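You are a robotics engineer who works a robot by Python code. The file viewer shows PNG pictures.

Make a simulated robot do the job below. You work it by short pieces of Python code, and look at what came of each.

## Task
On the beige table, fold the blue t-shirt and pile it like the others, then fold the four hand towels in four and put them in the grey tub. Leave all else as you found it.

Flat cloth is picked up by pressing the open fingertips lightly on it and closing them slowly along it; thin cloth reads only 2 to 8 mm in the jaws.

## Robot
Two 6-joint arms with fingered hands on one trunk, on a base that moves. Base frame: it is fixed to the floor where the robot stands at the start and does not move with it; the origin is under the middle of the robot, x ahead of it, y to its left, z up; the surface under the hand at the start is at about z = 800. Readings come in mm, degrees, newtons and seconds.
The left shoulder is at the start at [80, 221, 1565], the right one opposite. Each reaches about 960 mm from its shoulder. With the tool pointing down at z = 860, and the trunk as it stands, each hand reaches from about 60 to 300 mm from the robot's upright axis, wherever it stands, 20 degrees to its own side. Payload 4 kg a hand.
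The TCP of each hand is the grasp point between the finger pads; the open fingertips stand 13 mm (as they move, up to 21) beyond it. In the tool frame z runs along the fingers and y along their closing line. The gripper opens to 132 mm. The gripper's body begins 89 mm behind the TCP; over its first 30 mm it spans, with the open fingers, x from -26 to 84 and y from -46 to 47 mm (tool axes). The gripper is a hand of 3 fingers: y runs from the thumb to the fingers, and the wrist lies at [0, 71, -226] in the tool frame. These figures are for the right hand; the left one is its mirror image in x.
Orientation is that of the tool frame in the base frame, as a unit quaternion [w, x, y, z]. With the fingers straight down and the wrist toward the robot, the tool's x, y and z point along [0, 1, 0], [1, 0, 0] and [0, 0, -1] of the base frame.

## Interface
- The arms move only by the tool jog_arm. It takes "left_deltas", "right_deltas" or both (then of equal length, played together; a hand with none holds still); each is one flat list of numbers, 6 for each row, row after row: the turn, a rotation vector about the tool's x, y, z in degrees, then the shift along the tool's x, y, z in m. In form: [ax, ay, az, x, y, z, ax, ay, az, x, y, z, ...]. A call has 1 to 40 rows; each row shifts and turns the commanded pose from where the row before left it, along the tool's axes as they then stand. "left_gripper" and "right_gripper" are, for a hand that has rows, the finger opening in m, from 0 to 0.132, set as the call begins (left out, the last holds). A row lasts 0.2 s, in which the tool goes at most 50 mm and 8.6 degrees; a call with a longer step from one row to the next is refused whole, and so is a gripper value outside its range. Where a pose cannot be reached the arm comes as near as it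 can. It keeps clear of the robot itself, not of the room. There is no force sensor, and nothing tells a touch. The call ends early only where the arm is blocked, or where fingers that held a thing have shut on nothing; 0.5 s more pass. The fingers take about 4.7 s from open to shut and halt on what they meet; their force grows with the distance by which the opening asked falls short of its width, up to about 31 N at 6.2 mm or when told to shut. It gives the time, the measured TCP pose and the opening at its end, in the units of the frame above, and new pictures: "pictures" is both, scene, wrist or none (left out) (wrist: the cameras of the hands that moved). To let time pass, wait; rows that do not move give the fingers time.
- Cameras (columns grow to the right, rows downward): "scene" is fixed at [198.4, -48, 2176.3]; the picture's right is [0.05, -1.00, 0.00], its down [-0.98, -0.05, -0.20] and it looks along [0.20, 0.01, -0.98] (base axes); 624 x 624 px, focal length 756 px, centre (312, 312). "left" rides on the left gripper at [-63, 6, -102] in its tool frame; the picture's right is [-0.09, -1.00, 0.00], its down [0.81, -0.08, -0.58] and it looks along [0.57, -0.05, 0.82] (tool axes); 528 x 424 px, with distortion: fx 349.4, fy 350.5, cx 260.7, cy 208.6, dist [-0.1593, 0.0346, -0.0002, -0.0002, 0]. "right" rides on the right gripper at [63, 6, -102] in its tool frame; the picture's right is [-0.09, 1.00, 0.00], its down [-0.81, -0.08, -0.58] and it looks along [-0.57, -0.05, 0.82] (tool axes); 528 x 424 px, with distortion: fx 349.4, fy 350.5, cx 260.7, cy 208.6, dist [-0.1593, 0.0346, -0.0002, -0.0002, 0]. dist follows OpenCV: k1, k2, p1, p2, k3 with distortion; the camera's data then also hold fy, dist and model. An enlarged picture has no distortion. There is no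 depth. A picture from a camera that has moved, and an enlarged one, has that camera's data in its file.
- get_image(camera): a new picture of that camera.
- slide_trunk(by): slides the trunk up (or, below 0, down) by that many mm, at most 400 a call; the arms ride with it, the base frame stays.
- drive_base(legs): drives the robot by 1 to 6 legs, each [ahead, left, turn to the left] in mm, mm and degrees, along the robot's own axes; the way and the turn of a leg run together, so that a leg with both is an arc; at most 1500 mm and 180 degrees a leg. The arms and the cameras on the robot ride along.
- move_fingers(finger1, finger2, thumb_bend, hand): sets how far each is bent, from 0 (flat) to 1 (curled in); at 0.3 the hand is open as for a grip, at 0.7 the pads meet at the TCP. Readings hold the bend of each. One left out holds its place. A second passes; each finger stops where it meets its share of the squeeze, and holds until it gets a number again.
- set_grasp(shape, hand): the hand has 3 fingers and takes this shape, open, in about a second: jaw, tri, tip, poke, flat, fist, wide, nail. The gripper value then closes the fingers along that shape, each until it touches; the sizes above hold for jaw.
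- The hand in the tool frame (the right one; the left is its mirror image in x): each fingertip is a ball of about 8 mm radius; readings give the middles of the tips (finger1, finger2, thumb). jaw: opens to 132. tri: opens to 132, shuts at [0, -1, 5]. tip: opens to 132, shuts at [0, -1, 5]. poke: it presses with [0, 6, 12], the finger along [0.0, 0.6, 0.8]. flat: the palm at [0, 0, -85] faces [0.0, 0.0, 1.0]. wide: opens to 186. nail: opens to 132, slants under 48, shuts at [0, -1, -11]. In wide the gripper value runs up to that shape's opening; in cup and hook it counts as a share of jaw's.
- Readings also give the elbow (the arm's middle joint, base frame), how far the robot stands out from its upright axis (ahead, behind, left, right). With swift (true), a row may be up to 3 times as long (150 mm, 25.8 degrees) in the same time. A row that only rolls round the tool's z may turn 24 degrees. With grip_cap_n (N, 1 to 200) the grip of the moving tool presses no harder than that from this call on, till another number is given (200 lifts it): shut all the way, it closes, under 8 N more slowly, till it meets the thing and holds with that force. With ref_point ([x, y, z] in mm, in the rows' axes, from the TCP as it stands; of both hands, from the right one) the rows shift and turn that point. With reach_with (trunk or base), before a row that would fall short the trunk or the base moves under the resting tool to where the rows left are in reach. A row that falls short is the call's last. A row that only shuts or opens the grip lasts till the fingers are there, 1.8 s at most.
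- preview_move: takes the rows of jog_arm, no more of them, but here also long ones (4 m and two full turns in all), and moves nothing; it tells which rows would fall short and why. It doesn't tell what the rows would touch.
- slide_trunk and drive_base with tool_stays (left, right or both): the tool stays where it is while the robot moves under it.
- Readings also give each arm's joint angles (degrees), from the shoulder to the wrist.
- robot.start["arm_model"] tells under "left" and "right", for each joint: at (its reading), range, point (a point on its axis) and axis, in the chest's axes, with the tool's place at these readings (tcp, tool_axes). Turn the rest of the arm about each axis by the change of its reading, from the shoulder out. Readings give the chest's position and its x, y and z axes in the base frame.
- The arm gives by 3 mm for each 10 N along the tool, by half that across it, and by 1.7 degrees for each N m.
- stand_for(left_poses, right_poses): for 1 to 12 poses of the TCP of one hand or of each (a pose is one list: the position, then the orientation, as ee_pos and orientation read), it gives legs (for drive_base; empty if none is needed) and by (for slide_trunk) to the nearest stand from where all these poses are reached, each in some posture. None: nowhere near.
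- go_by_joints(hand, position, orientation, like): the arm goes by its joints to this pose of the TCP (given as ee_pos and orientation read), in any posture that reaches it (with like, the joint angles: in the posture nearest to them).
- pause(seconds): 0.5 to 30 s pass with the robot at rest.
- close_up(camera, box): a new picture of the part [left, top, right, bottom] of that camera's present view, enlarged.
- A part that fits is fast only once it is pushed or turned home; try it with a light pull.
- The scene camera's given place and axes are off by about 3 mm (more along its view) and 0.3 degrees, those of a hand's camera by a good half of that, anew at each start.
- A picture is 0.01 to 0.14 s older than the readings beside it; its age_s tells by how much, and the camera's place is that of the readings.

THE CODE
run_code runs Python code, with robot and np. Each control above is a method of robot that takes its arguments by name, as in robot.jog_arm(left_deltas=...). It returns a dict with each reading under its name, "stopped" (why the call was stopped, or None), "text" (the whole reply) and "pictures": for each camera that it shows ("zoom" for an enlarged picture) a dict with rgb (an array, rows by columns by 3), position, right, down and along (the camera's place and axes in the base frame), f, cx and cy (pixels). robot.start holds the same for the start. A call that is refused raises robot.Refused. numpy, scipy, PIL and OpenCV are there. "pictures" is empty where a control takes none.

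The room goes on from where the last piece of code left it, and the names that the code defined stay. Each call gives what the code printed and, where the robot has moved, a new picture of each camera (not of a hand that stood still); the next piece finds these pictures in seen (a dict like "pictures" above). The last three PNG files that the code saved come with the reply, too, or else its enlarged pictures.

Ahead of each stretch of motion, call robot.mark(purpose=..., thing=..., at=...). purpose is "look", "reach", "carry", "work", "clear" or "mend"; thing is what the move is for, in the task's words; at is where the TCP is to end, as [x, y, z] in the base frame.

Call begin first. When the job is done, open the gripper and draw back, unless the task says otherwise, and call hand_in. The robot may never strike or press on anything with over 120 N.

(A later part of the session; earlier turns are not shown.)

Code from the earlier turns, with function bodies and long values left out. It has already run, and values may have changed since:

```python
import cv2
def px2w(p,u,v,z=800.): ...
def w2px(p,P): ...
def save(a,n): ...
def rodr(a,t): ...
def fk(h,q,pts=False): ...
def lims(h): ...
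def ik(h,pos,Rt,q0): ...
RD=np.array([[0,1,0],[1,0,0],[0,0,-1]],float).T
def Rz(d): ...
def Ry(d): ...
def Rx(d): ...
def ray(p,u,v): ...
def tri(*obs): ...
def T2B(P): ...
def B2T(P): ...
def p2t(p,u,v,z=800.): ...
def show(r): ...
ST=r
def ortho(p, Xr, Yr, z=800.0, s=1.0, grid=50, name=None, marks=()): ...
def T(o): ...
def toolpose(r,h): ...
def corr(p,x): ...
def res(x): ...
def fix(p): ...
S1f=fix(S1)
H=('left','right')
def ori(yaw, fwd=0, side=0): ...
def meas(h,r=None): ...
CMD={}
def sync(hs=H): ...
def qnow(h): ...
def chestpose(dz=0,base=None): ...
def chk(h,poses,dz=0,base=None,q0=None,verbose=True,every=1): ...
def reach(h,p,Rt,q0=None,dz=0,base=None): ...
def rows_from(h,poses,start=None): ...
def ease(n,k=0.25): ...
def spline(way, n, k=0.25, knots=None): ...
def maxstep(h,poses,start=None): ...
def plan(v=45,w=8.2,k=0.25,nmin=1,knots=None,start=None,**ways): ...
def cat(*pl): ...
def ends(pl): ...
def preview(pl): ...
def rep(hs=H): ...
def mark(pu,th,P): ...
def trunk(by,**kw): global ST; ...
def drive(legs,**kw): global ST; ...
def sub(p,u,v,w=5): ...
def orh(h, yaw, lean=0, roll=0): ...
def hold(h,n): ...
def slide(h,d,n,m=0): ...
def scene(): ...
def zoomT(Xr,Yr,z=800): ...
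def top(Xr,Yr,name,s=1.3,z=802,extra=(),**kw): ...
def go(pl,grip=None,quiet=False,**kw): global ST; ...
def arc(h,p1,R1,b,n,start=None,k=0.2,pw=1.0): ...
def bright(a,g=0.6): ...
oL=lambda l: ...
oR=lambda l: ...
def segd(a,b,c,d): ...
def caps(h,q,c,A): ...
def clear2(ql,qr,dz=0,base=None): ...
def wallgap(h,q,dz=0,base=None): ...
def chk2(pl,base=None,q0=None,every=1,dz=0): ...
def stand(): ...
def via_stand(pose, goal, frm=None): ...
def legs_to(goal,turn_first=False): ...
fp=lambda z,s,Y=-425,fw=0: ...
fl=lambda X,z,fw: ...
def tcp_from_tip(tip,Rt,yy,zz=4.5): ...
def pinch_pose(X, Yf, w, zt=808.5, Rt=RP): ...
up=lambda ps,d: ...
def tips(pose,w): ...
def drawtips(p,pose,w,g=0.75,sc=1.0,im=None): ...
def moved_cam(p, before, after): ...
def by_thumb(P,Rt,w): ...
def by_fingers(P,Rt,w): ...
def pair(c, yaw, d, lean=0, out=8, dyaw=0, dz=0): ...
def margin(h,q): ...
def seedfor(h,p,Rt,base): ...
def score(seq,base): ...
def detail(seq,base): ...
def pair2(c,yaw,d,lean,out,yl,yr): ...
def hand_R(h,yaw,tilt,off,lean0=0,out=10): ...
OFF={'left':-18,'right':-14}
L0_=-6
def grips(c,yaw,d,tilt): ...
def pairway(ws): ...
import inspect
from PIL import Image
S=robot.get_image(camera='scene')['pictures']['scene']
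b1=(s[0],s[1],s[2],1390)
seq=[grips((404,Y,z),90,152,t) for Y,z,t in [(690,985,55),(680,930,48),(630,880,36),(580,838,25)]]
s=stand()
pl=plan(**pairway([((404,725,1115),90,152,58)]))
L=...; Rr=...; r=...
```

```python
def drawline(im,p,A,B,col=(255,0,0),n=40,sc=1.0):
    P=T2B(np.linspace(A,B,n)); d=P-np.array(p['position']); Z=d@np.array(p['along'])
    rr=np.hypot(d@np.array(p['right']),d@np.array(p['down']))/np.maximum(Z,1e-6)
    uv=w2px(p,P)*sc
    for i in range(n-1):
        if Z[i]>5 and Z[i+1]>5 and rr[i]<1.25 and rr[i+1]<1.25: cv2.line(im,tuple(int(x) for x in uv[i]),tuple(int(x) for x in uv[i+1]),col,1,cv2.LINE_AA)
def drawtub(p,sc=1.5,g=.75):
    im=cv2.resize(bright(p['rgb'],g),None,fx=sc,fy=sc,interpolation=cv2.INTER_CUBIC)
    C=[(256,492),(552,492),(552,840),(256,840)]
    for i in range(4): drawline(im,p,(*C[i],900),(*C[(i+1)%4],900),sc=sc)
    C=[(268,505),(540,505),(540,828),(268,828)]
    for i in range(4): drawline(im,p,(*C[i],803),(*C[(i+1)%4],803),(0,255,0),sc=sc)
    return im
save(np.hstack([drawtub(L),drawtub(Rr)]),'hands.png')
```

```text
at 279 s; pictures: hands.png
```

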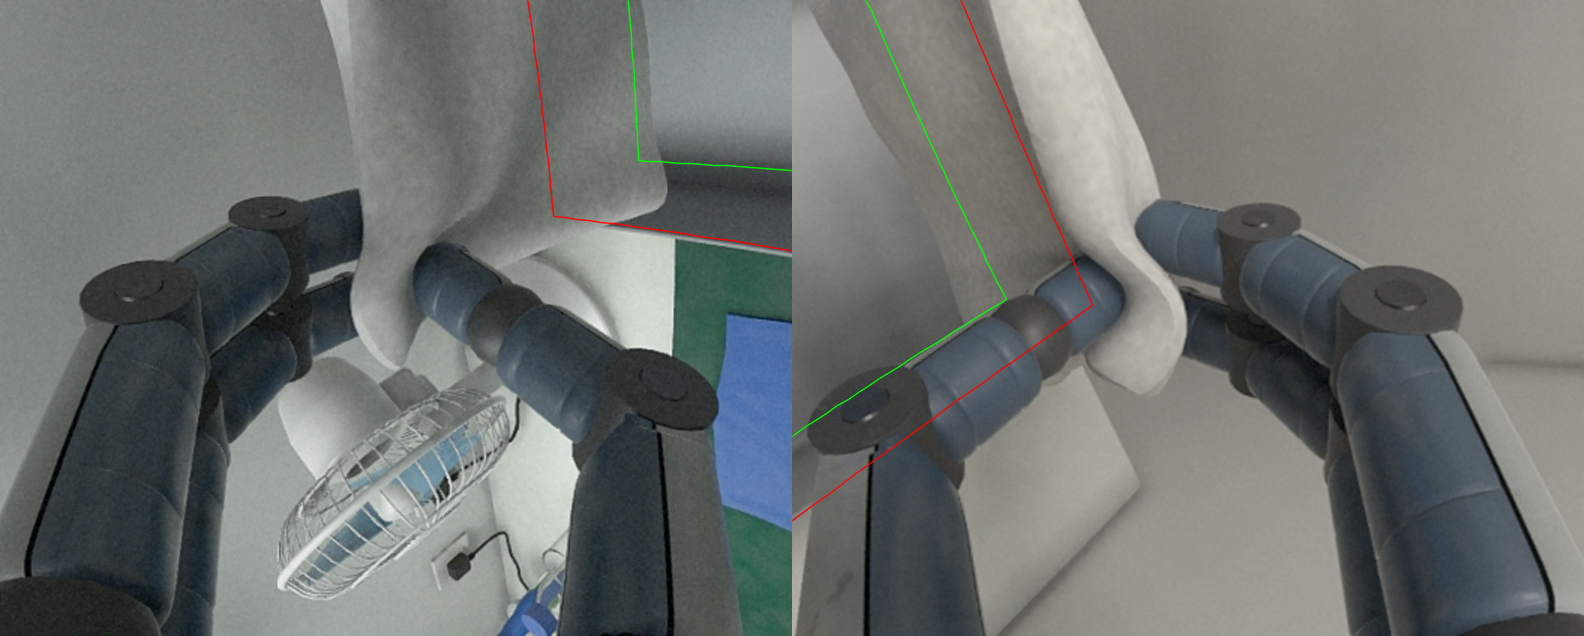

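```python
trunk(-130)
pl=plan(v=26,**pairway([((404,692,932),90,152,50),((404,635,872),90,152,36),((404,583,836),90,152,24)]))
chk2(pl,every=3); r=preview(pl)
if 'every row is in reach' in r['text']:
    r=go(pl,pictures='wrist')
    L=r['pictures']['left']; Rr=r['pictures']['right']
    save(np.hstack([drawtub(L),drawtub(Rr)]),'hands.png')
```

```text
None
t=281.9 left at [331.  723.2 986.6] d [0. 0. 0.] ang 0.0 w 7.8 q [ -31   40   66  -13 -104   37] tipz [979.5, 981.4, 966.1] cz 1390.1
t=281.9 right at [480.9 724.8 986.6] d [0. 0. 0.] ang 0.0 w 11.3 q [   6   43   58   23 -100  -29] tipz [979.6, 972.3, 963.0] cz 1390.1
0 [330, 718, 976] e0 [-30, 41, 64, -12, -104, 38] wall382 | [481, 720, 977] e0 [6, 44, 55, 22, -99, -29] wall173 gap 24
3 [328, 681, 918] e0 [-30, 39, 59, -3, -103, 40] wall383 | [480, 681, 918] e0 [6, 42, 51, 16, -101, -30] wall174 gap 24
6 [328, 628, 866] e0 [-31, 39, 53, 8, -103, 41] wall383 | [480, 628, 866] e0 [7, 42, 46, 9, -106, -29] wall174 gap 24
9 [328, 583, 836] e0 [-31, 40, 48, 17, -104, 41] wall383 | [480, 583, 836] e0 [7, 42, 42, 3, -110, -28] wall174 gap 24
10 rows: every row is in reach
left fingertips at the last pose, as now bent (base frame): [[192.0, 652.0, 833.0], [168.0, 653.0, 831.0], [178.0, 631.0, 829.0]]
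right fingertips at the last pose, as now bent (base frame): [[318.0, 678.0, 834.0], [341.0, 680.0, 828.0], [329.0, 661.0, 826.0]]
t=284.9 left at [328.1 584.  836.4] d [0.1 1.  0.4] ang 0.8 w 7.8 q [ -31   39   50   17 -104   42] tipz [826.0, 825.3, 820.9] cz 1390.0
t=284.9 right at [480.1 585.1 836.5] d [0.1 2.1 0.5] ang 0.5 w 11.3 q [   7   41   44    3 -111  -28] tipz [829.4, 822.9, 819.9] cz 1390.0
at 285 s; pictures: scene, right, left, hands.png
```

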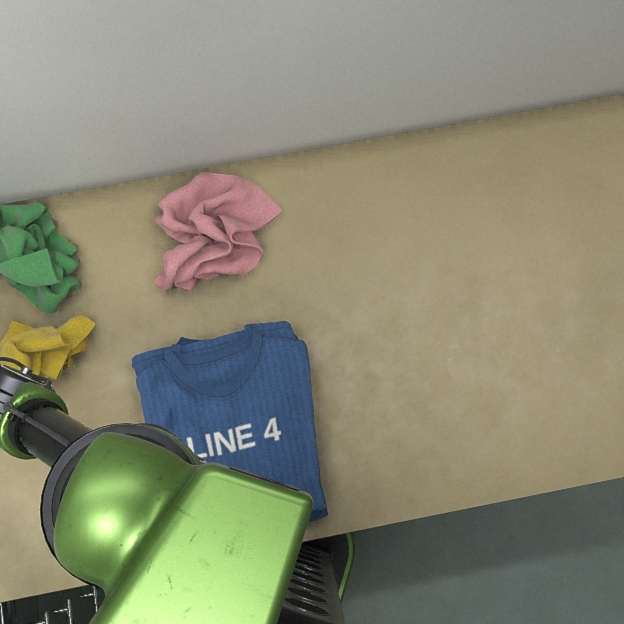

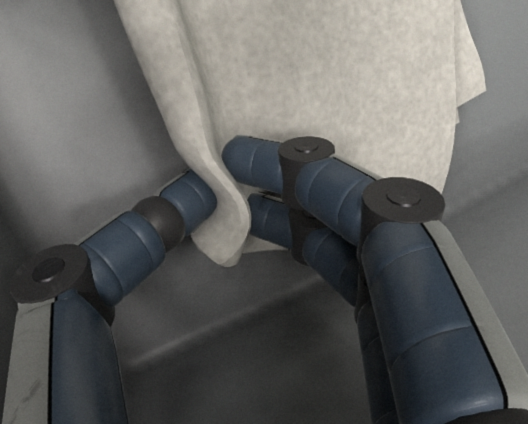

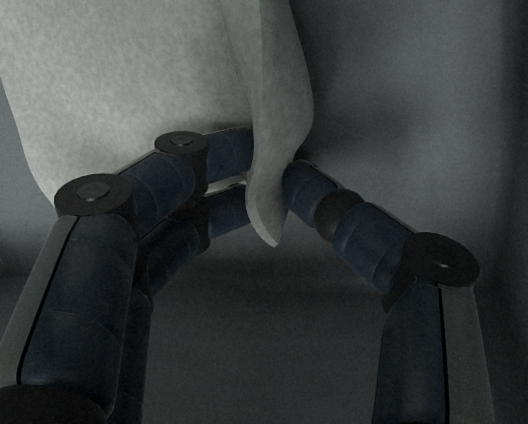

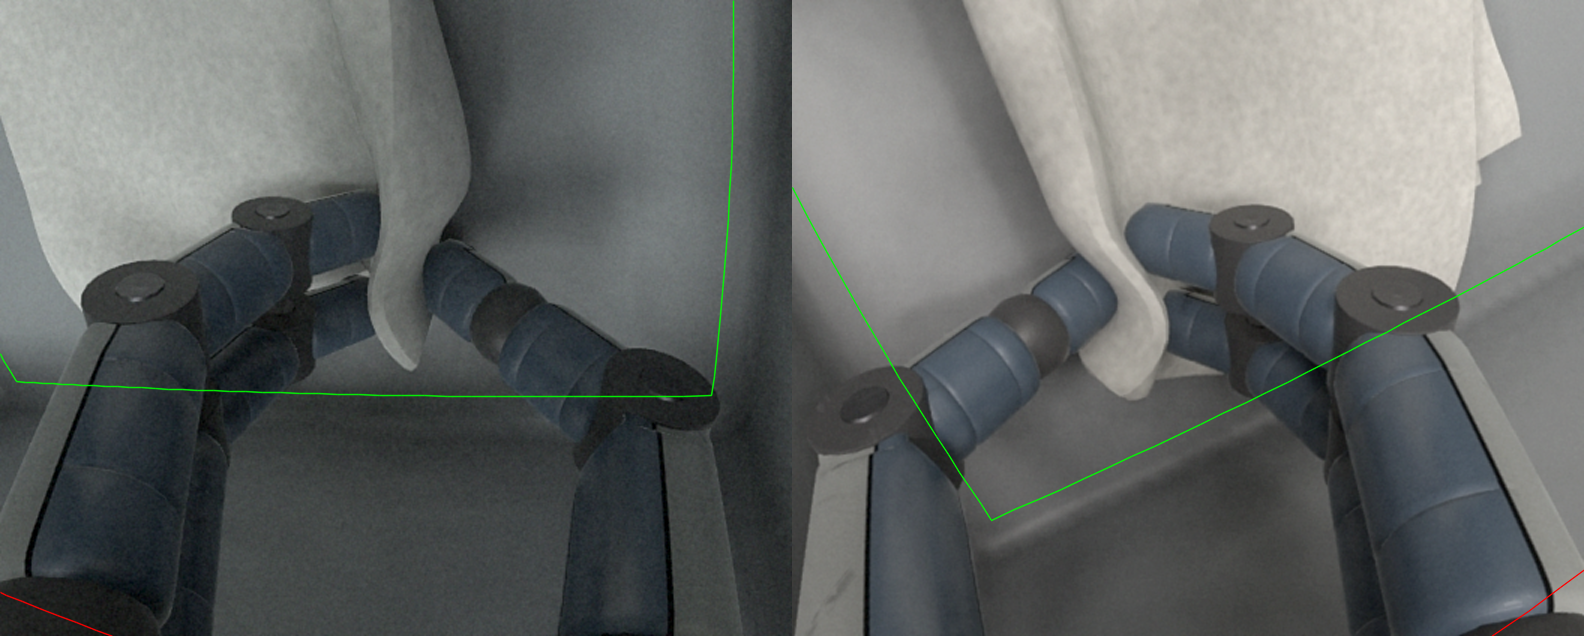

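```python
mark('clear','white hand towel',(404,583,1050))
g1=grips((404,582,838),90,152,24)
pl=cat({h:hold(h,3) for h in H},plan(v=12,**pairway([((404,582,866),90,152,27)])))
r=go(pl,grip={'left':32,'right':32},pictures='wrist')
save(np.hstack([drawtub(r['pictures']['left']),drawtub(r['pictures']['right'])]),'rel.png')
```

```text
t=288.1 left at [325.7 582.3 864.8] d [-2.3  0.3 -1.2] ang 0.4 w 31.6 q [ -32   36   59   15 -109   44] tipz [860.8, 859.8, 844.2] cz 1389.9
t=288.1 right at [482.  583.2 862. ] d [ 2.   1.2 -4. ] ang 0.5 w 18.3 q [   8   38   55    5 -116  -29] tipz [859.5, 852.8, 845.5] cz 1389.9
at 288 s; pictures: scene, right, left, rel.png
```

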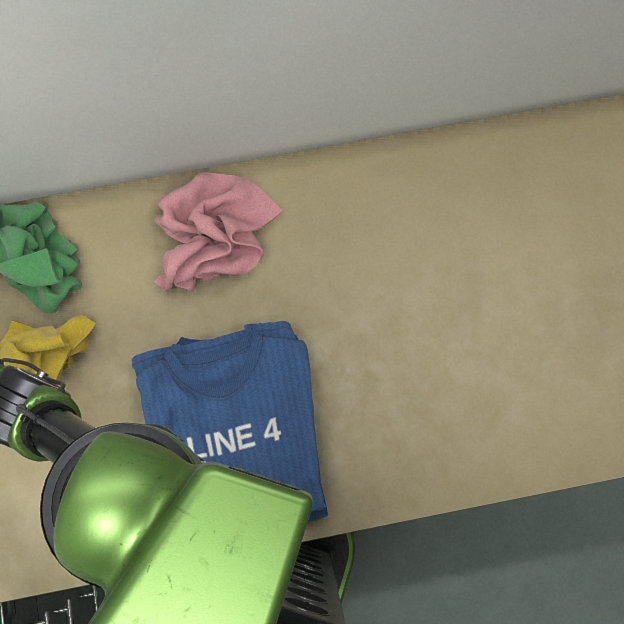

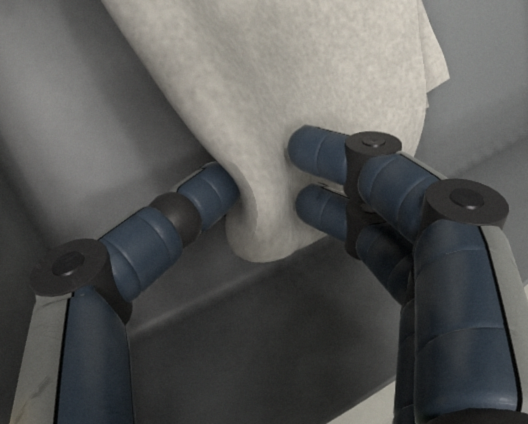

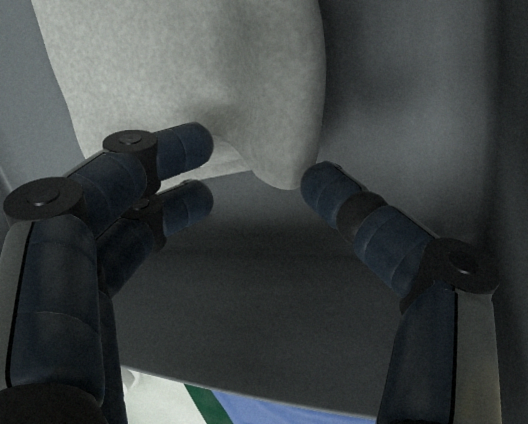

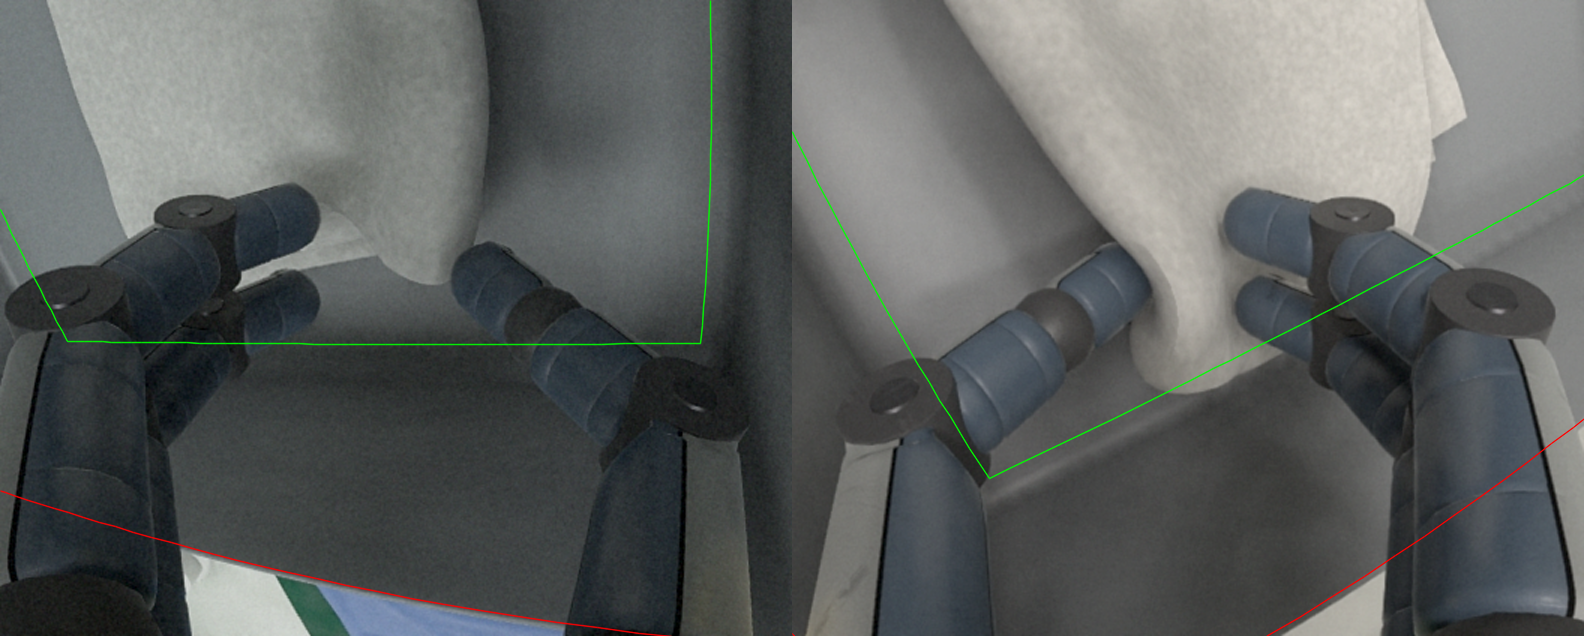

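```python
print(ST['text'])
r=robot.get_image(camera='right'); print(r['text'][:900])
p=r['pictures']['right']; save(drawtub(p,2.0),'r.png')
```

```text
t: 288.1
left_ee_pos: [180.2, 642.4, 864.8]
left_orientation: [0.02, 0.046, 0.984, 0.169]
left_width: 31.6
left_shape: jaw
left_bend: [0.6, 0.61, 0.6]
left_fingertips: [[-12.2, 24.0, 4.6], [12.0, 23.7, 4.9], [-0.1, -25.0, 4.5]]
left_joint angles: [-32.0, 36.5, 0.0, 58.6, 15.2, -109.0, 44.5]
left_elbow: [-80.0, 397.0, 1111.0]
right_ee_pos: [331.9, 679.9, 862.0]
right_orientation: [-0.138, -0.015, 0.974, 0.178]
right_width: 18.3
right_shape: jaw
right_bend: [0.64, 0.63, 0.65]
right_fingertips: [[11.8, 18.5, 4.6], [-11.4, 18.9, 5.4], [0.1, -16.1, 3.2]]
right_joint angles: [7.6, 37.7, 0.0, 54.6, 4.8, -115.5, -28.8]
right_elbow: [261.0, 349.0, 1117.0]
left joints allow a turn about the tool's z of: [220.0, -130.0]
right joints allow a turn about the tool's z of: [0.0, -150.0]
trunk travel left (down, up): [-642.0, 198.0]
robot x, y, heading: [-69.8, 86.1, 74.8]
stands out: [740.0, 290.0, 320.0, 350.0]
chest position: [-70.5, 93.7, 1389.9]
chest axes: [[0.2598, 0.9656, -0.0034], [-0.9657, 0.2598, 0.0011], [0.0019, 0.003, 1.0]]
taken
at 288 s; pictures: r.png
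```

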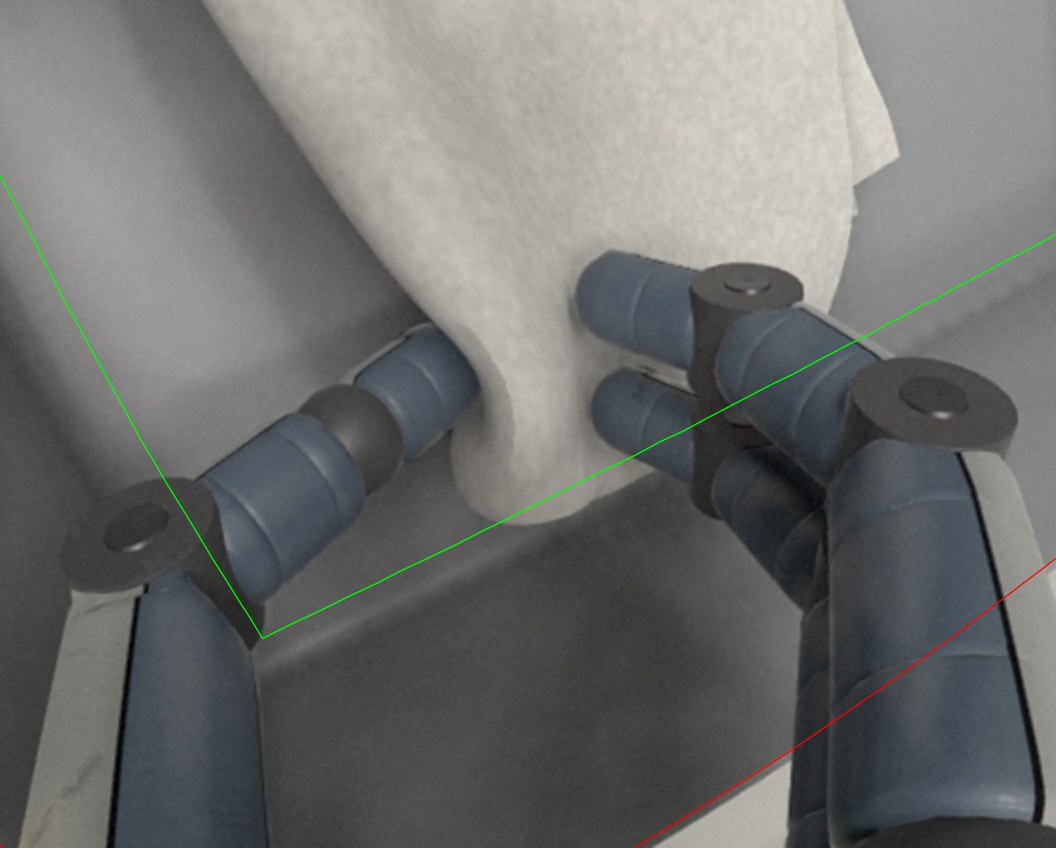

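```python
sync()
p,Rt=CMD['right']
pl={'right':spline([(p,Rt),(p+[0,-3,-6],Rt)],3)+[(p+[0,-3,-6],Rt)]*3}
r=go(pl,grip={'right':50},pictures='wrist')
print(ST['right_bend'])
save(drawtub(r['pictures']['right'],2.0),'r.png')
```

```text
t=290.1 right at [480.3 578.9 858.3] d [-1.7 -1.3  2.3] ang 0.0 w 49.9 q [   8   37   56    5 -116  -29] tipz [860.9, 854.2, 834.8] cz 1389.9
[0.55, 0.55, 0.55]
at 290 s; pictures: scene, right, r.png
```

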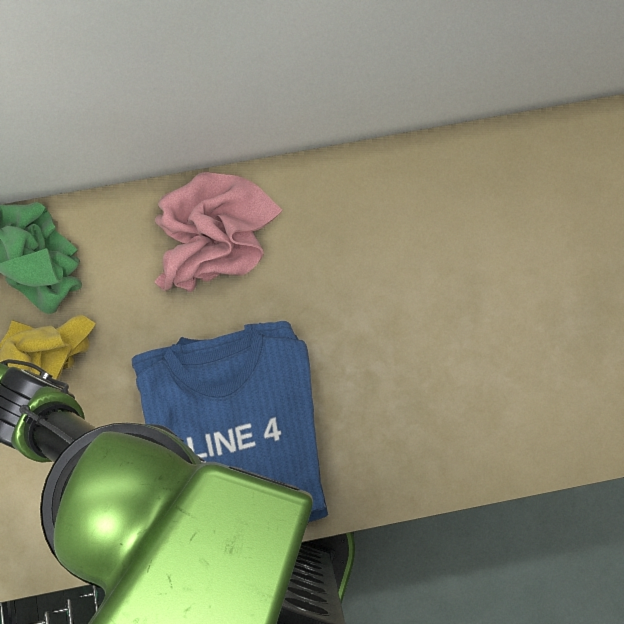

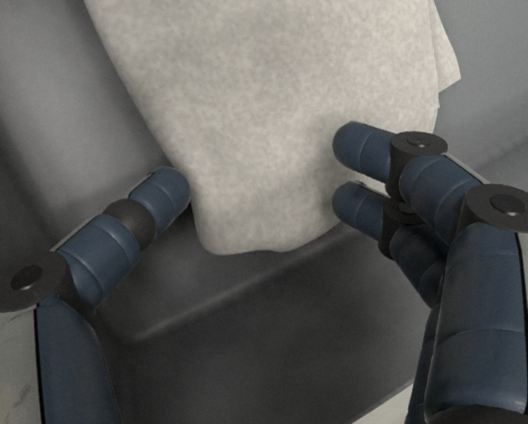

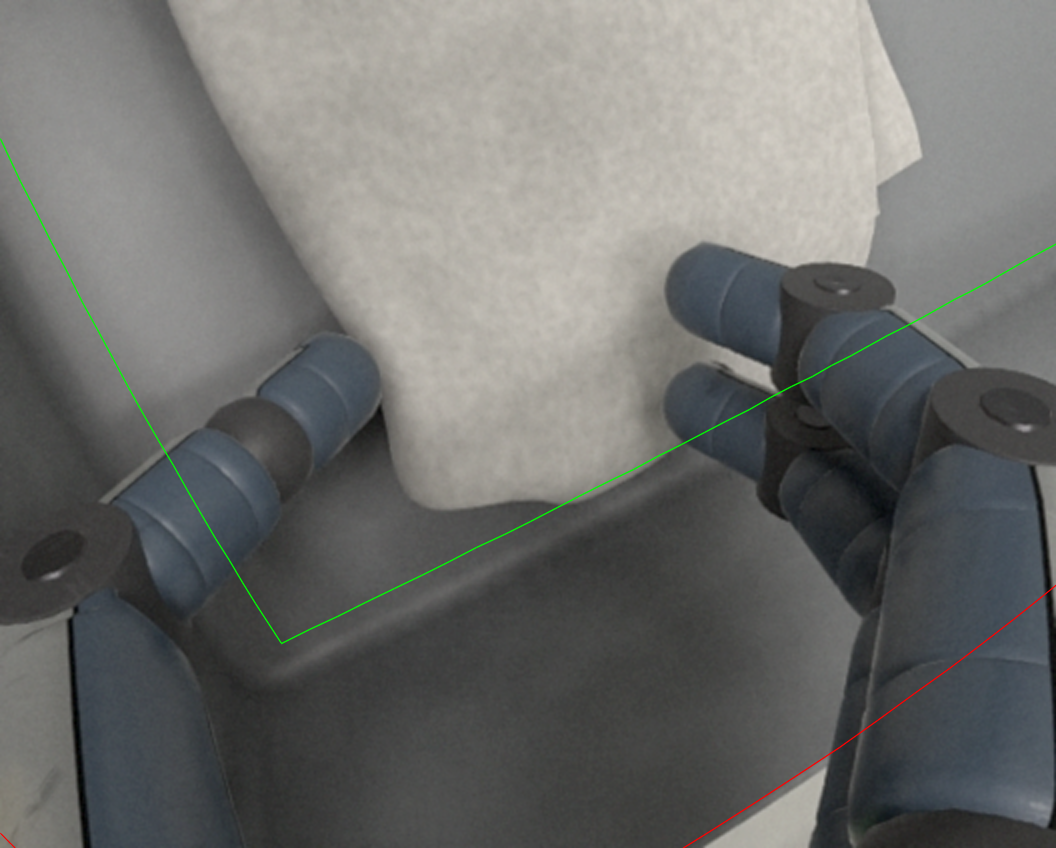

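```python
trunk(192)
L=robot.get_image(camera='left')['pictures']['left']; Rr=robot.get_image(camera='right')['pictures']['right']
save(np.hstack([drawtub(L),drawtub(Rr)]),'hands.png')
a=ortho([L],(220,600),(470,870),z=820,s=1.6); b=ortho([Rr],(220,600),(470,870),z=820,s=1.6)
save(bright(np.hstack([a,b]),.8),'o.png')
Lw,Rw=L,Rr
```

```text
None
t=293.0 left at [ 326.   583.  1056.2] d [0. 0. 0.] ang 0.0 w 32.0 q [ -32   36   58   15 -109   44] tipz [1052.2, 1051.2, 1035.6] cz 1582.2
t=293.0 right at [ 480.5  579.6 1049.4] d [0. 0. 0.] ang 0.0 w 49.9 q [   8   37   55    5 -115  -29] tipz [1052.0, 1045.3, 1025.9] cz 1582.2
at 293 s; pictures: scene, right, left, hands.png, o.png
```

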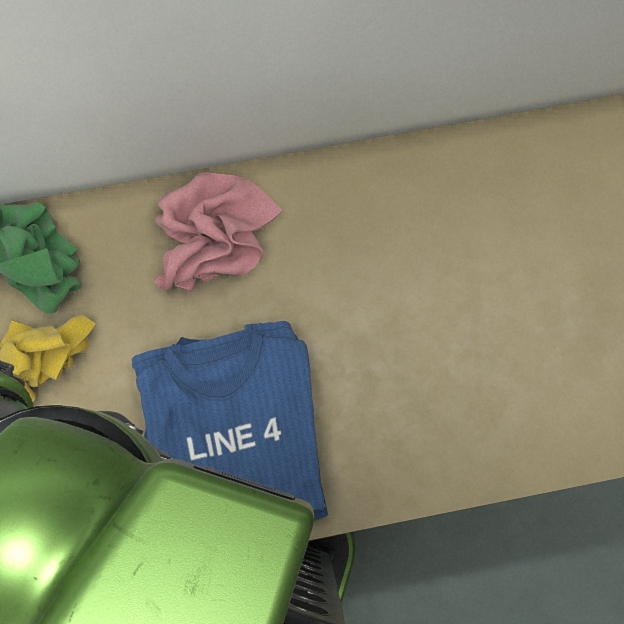

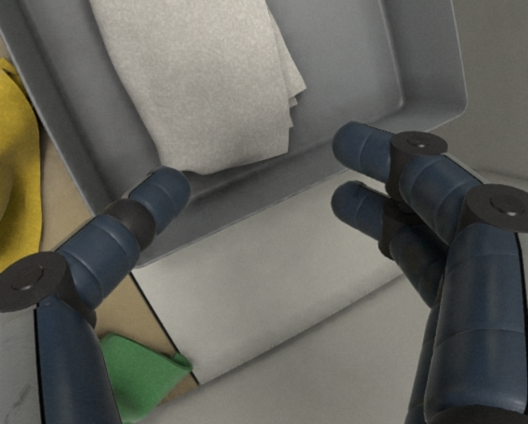

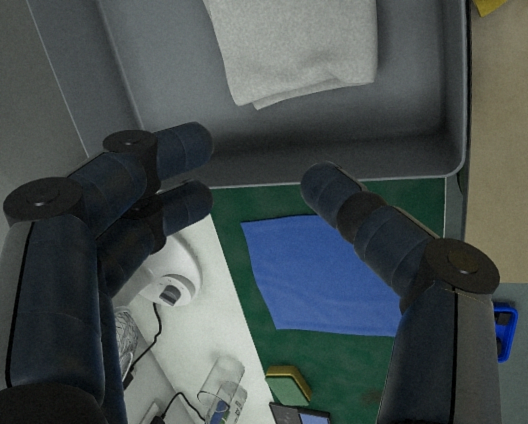

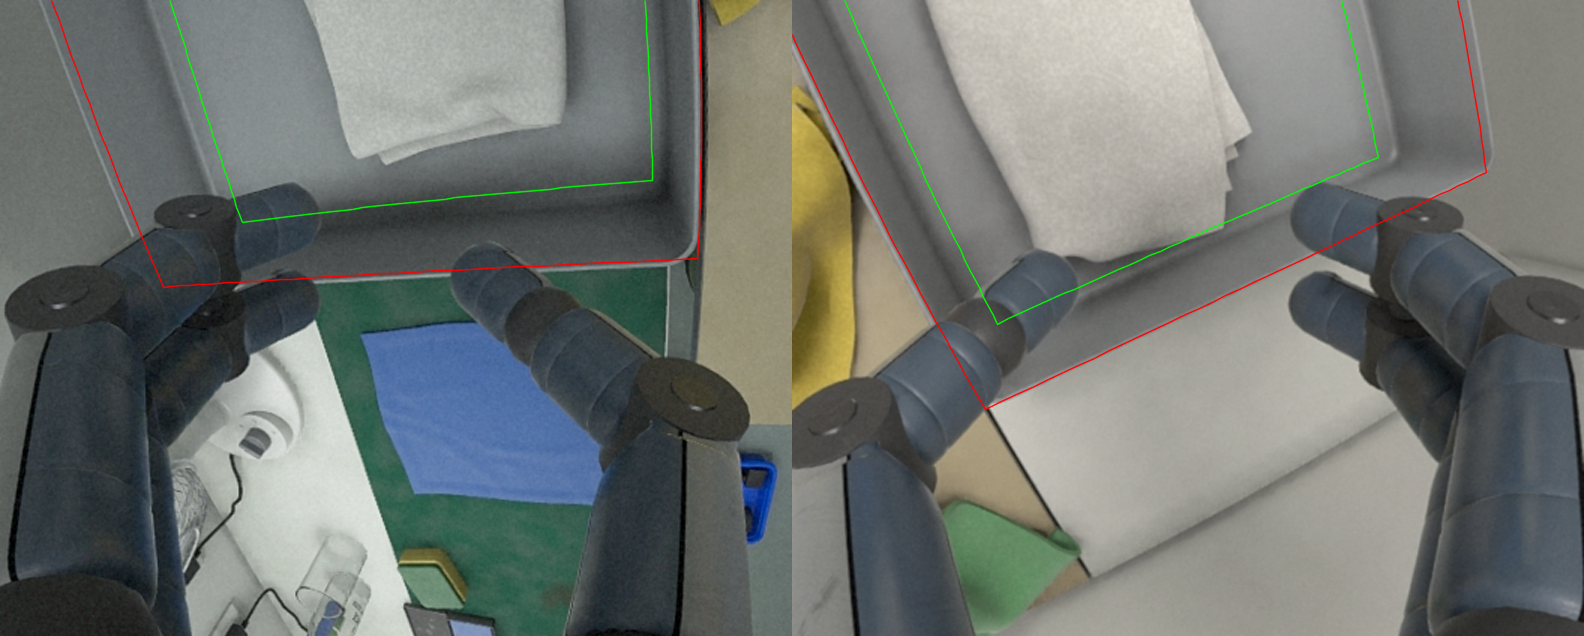

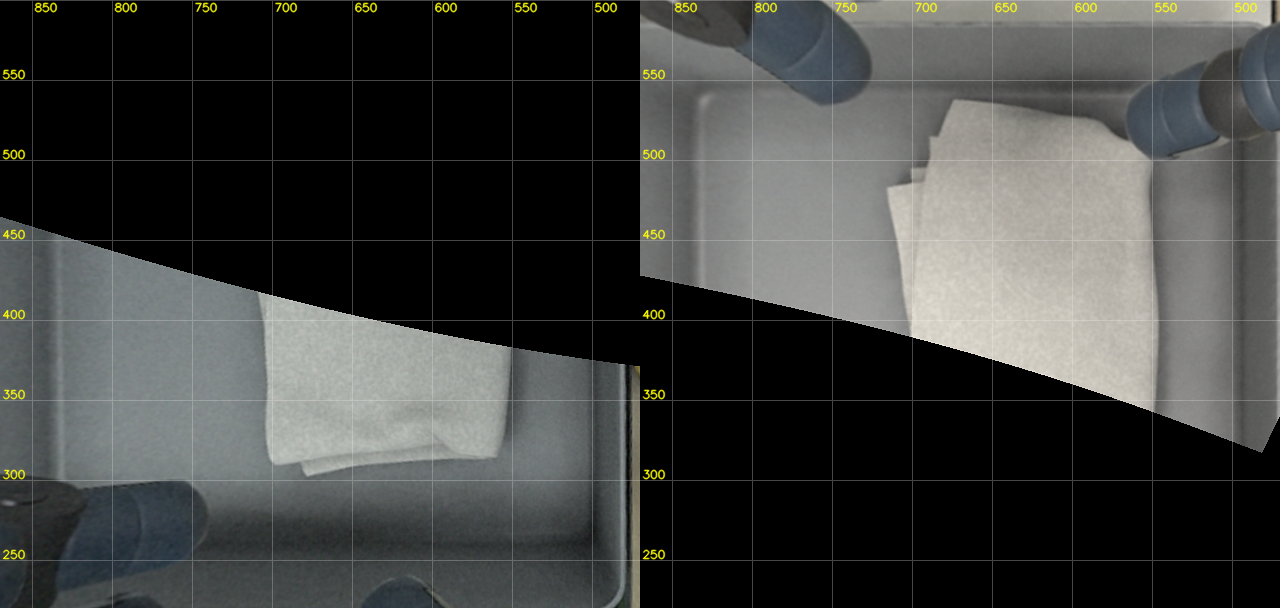

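```python
def zoomraw(box,name=None,g=0.8,size=None):
    p=fix(robot.close_up(camera='scene',box=box)['pictures']['zoom']); 
    im=bright(p['rgb'],g)
    if size: im=cv2.resize(im,None,fx=size,fy=size,interpolation=cv2.INTER_CUBIC)
    if name: save(im,name)
    return p
Zg=zoomraw([0,195,125,320],'g.png',size=1.6); Zy=zoomraw([0,300,110,410],'y.png',size=1.6); Zp=zoomraw([148,162,288,302],'p.png',size=1.6)
print(Zg['rgb'].shape)
```

```text
(624, 624, 3)
at 293 s; pictures: g.png, y.png, p.png
```

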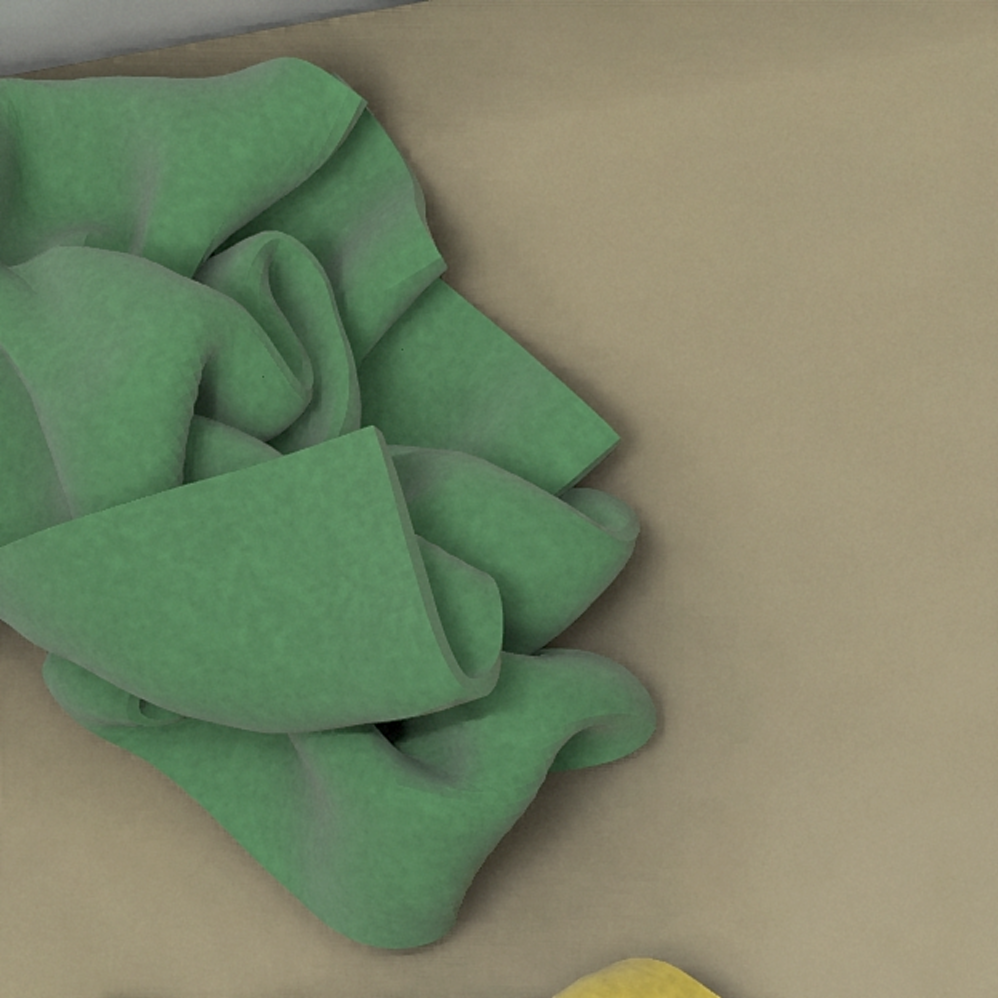

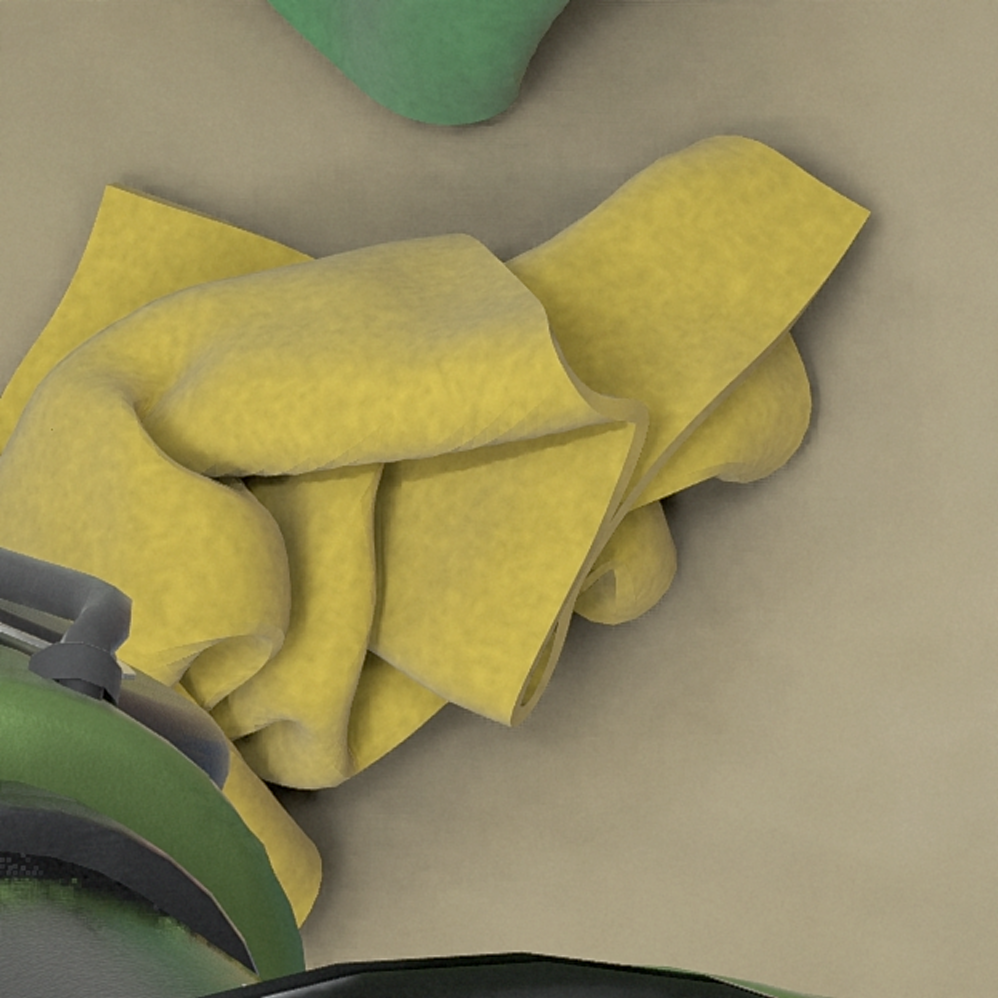

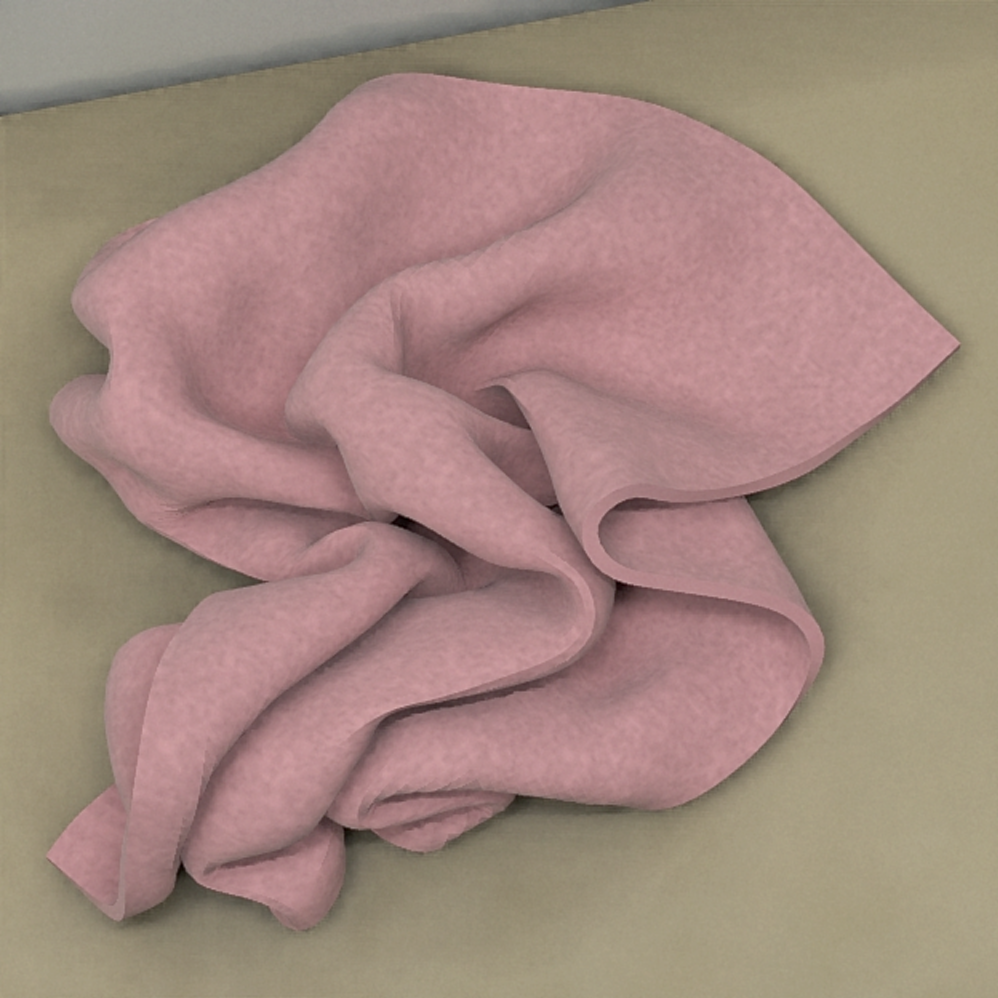

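```python
f=lambda p,u,v,z,s=1.6: p2t(p,u/s,v/s,z).round(1)
for nm,(u,v,z) in dict(A=(870,212,806),Ae=(790,330,815),Ae2=(650,480,820),As=(750,140,815),B=(107,187,805),Be=(320,258,805),Bs=(0,400,805),loop=(515,722,825)).items(): print(nm,f(Zy,u,v,z))
a=ortho([Rw,Lw],(300,800),(200,520),z=805,s=1.6)
b=ortho([S1f],(300,800),(200,520),z=805,s=1.6)
c=ortho([scene(),Zg,Zy],(300,800),(200,520),z=805,s=1.6)
save(bright(np.hstack([a,b,c]),.8),'o.png')
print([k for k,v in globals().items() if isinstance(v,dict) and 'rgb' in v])
```

```text
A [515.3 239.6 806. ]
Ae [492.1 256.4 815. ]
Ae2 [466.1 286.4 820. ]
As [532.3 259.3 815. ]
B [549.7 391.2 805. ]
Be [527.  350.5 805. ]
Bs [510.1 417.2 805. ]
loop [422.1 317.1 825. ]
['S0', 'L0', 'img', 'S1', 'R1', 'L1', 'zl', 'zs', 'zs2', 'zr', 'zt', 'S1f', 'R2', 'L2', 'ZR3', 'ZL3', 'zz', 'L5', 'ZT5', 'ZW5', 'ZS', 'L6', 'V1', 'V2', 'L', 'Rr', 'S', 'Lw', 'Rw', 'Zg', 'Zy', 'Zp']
at 293 s; pictures: o.png
```

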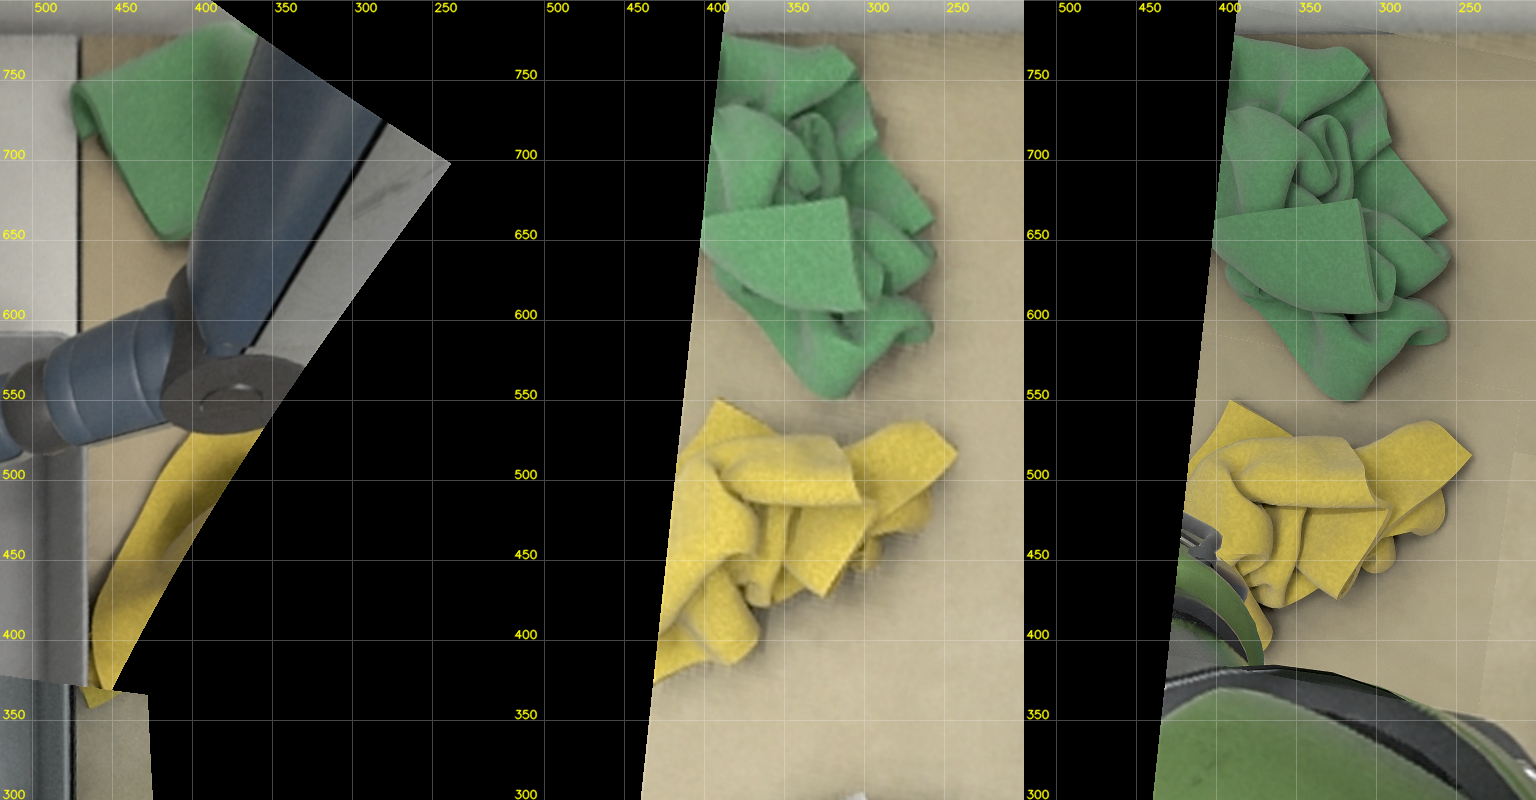

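```python
def cu(cam,box,name=None,g=.8,sc=1.5):
    p=robot.close_up(camera=cam,box=box)['pictures']['zoom']
    im=cv2.resize(bright(p['rgb'],g),None,fx=sc,fy=sc,interpolation=cv2.INTER_CUBIC)
    if name: save(im,name)
    return p
z1=cu('left',[440,0,528,70],'a.png'); z2=cu('right',[0,40,110,270],'b.png'); z3=cu('right',[85,320,210,424],'c.png')
```

```text
at 293 s; pictures: a.png, b.png, c.png
```

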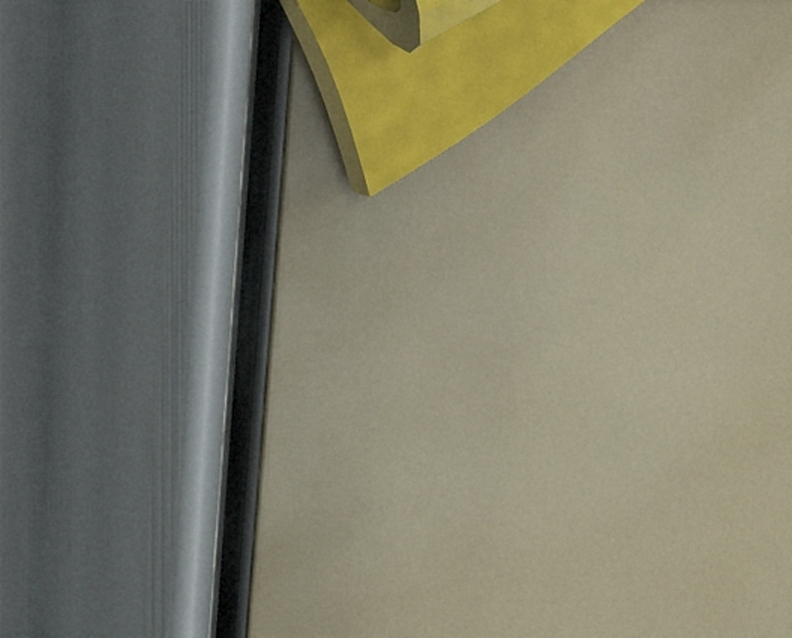

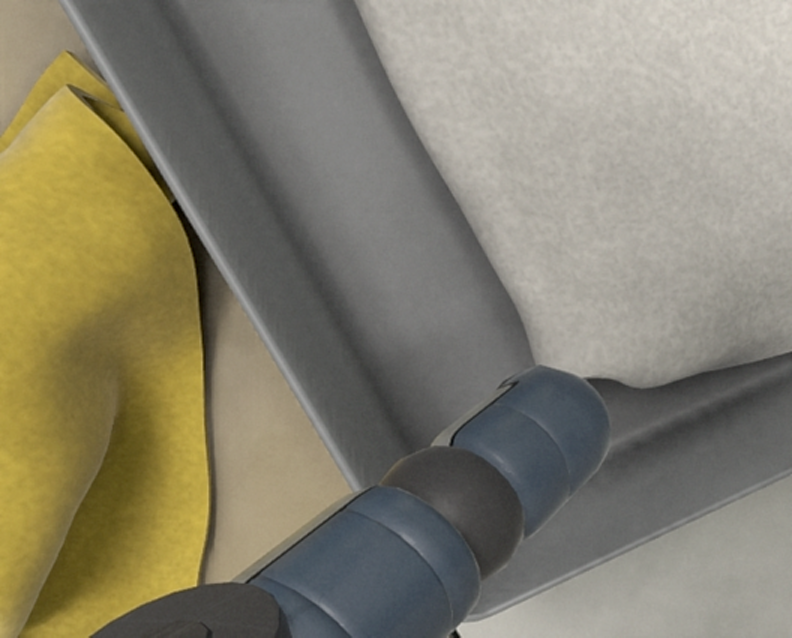

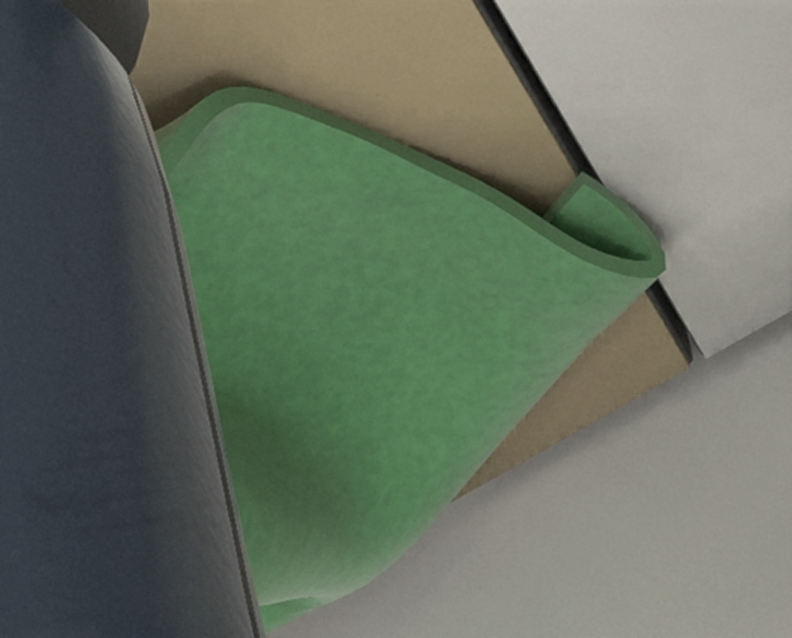

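```python
PA=((505,266,815),ori(54)); PB=((522,392,815),ori(-30))
seq=[{'right':PA},{'right':((545,150,1000),orh('right',10)@Rx(0))}]
def Lean(yaw,lean,out=0,h='left'): return Rz(yaw)@Ry(-lean)@Rx(-out if h=='left' else out)@RD
seq=[{'right':PA},{'right':((505,266,930),Lean(54,10))},{'right':((545,140,1000),Lean(10,35)),'left':PB},{'left':((522,392,930),Lean(-30,10))},pair((520,230,1170),15,350,55,5)]
res=[]
for X in (-20,10,35,60):
  for Y in (20,60,100,140):
    for hd in (0,10,20,30,40):
      if X-47*np.cos(np.radians(hd))+128*np.sin(np.radians(hd))>45: continue
      if Y+100+190*(np.cos(np.radians(hd))+np.sin(np.radians(hd)))>440: continue
      w,g,_=score(seq,(X,Y,hd,1582)); res.append((round(w),round(g),X,Y,hd))
res.sort(reverse=True); print(res[:14])
detail(seq,(*res[0][2:],1582))
print(p2t(Lw,505,335,0),p2t(Lw,505,335,300),p2t(Lw,505,335,600))
```

```text
[(-51, 94, 60, 100, 10), (-56, 81, 35, 60, 20), (-57, 96, 60, 140, 0), (-61, 93, 35, 100, 10), (-65, 74, 10, 60, 20), (-67, 97, 35, 140, 0), (-70, 86, 60, 60, 10), (-72, 89, 10, 100, 10), (-74, 86, 60, 100, 0), (-75, 77, 35, 20, 20), (-78, 68, -20, 60, 20), (-79, 99, 10, 140, 0), (-80, 86, 35, 60, 10), (-84, 69, 10, 20, 20)]
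[505, 266, 815] e52 [-39, 39, 12, -3, -86, -4] elb[352, 98, 1318] |  
[505, 266, 930] e0 [-39, 25, 55, -3, -110, -5] elb[305, 42, 1260] |  
[545, 140, 1000] e0 [-28, -1, 100, 2, -104, 28] elb[204, -84, 1207] | [522, 392, 815] e5 [-7, 36, 12, -21, -83, -24] elb[350, 344, 1301] |  gap 94
[522, 392, 930] e0 [-4, 11, 75, -18, -111, -39] elb[211, 342, 1223] |  
[475, 399, 1170] e0 [2, -18, 138, 3, -106, 0] elb[25, 314, 1213] | [565, 61, 1170] e0 [-13, -11, 133, 2, -107, 5] elb[147, -117, 1207] |  gap 193
[-924.10616933  109.07973236    0.        ] [-587.50071844  219.86042064  300.        ] [-250.89526756  330.64110893  600.        ]
at 293 s; pictures: none, as the robot has not moved
```

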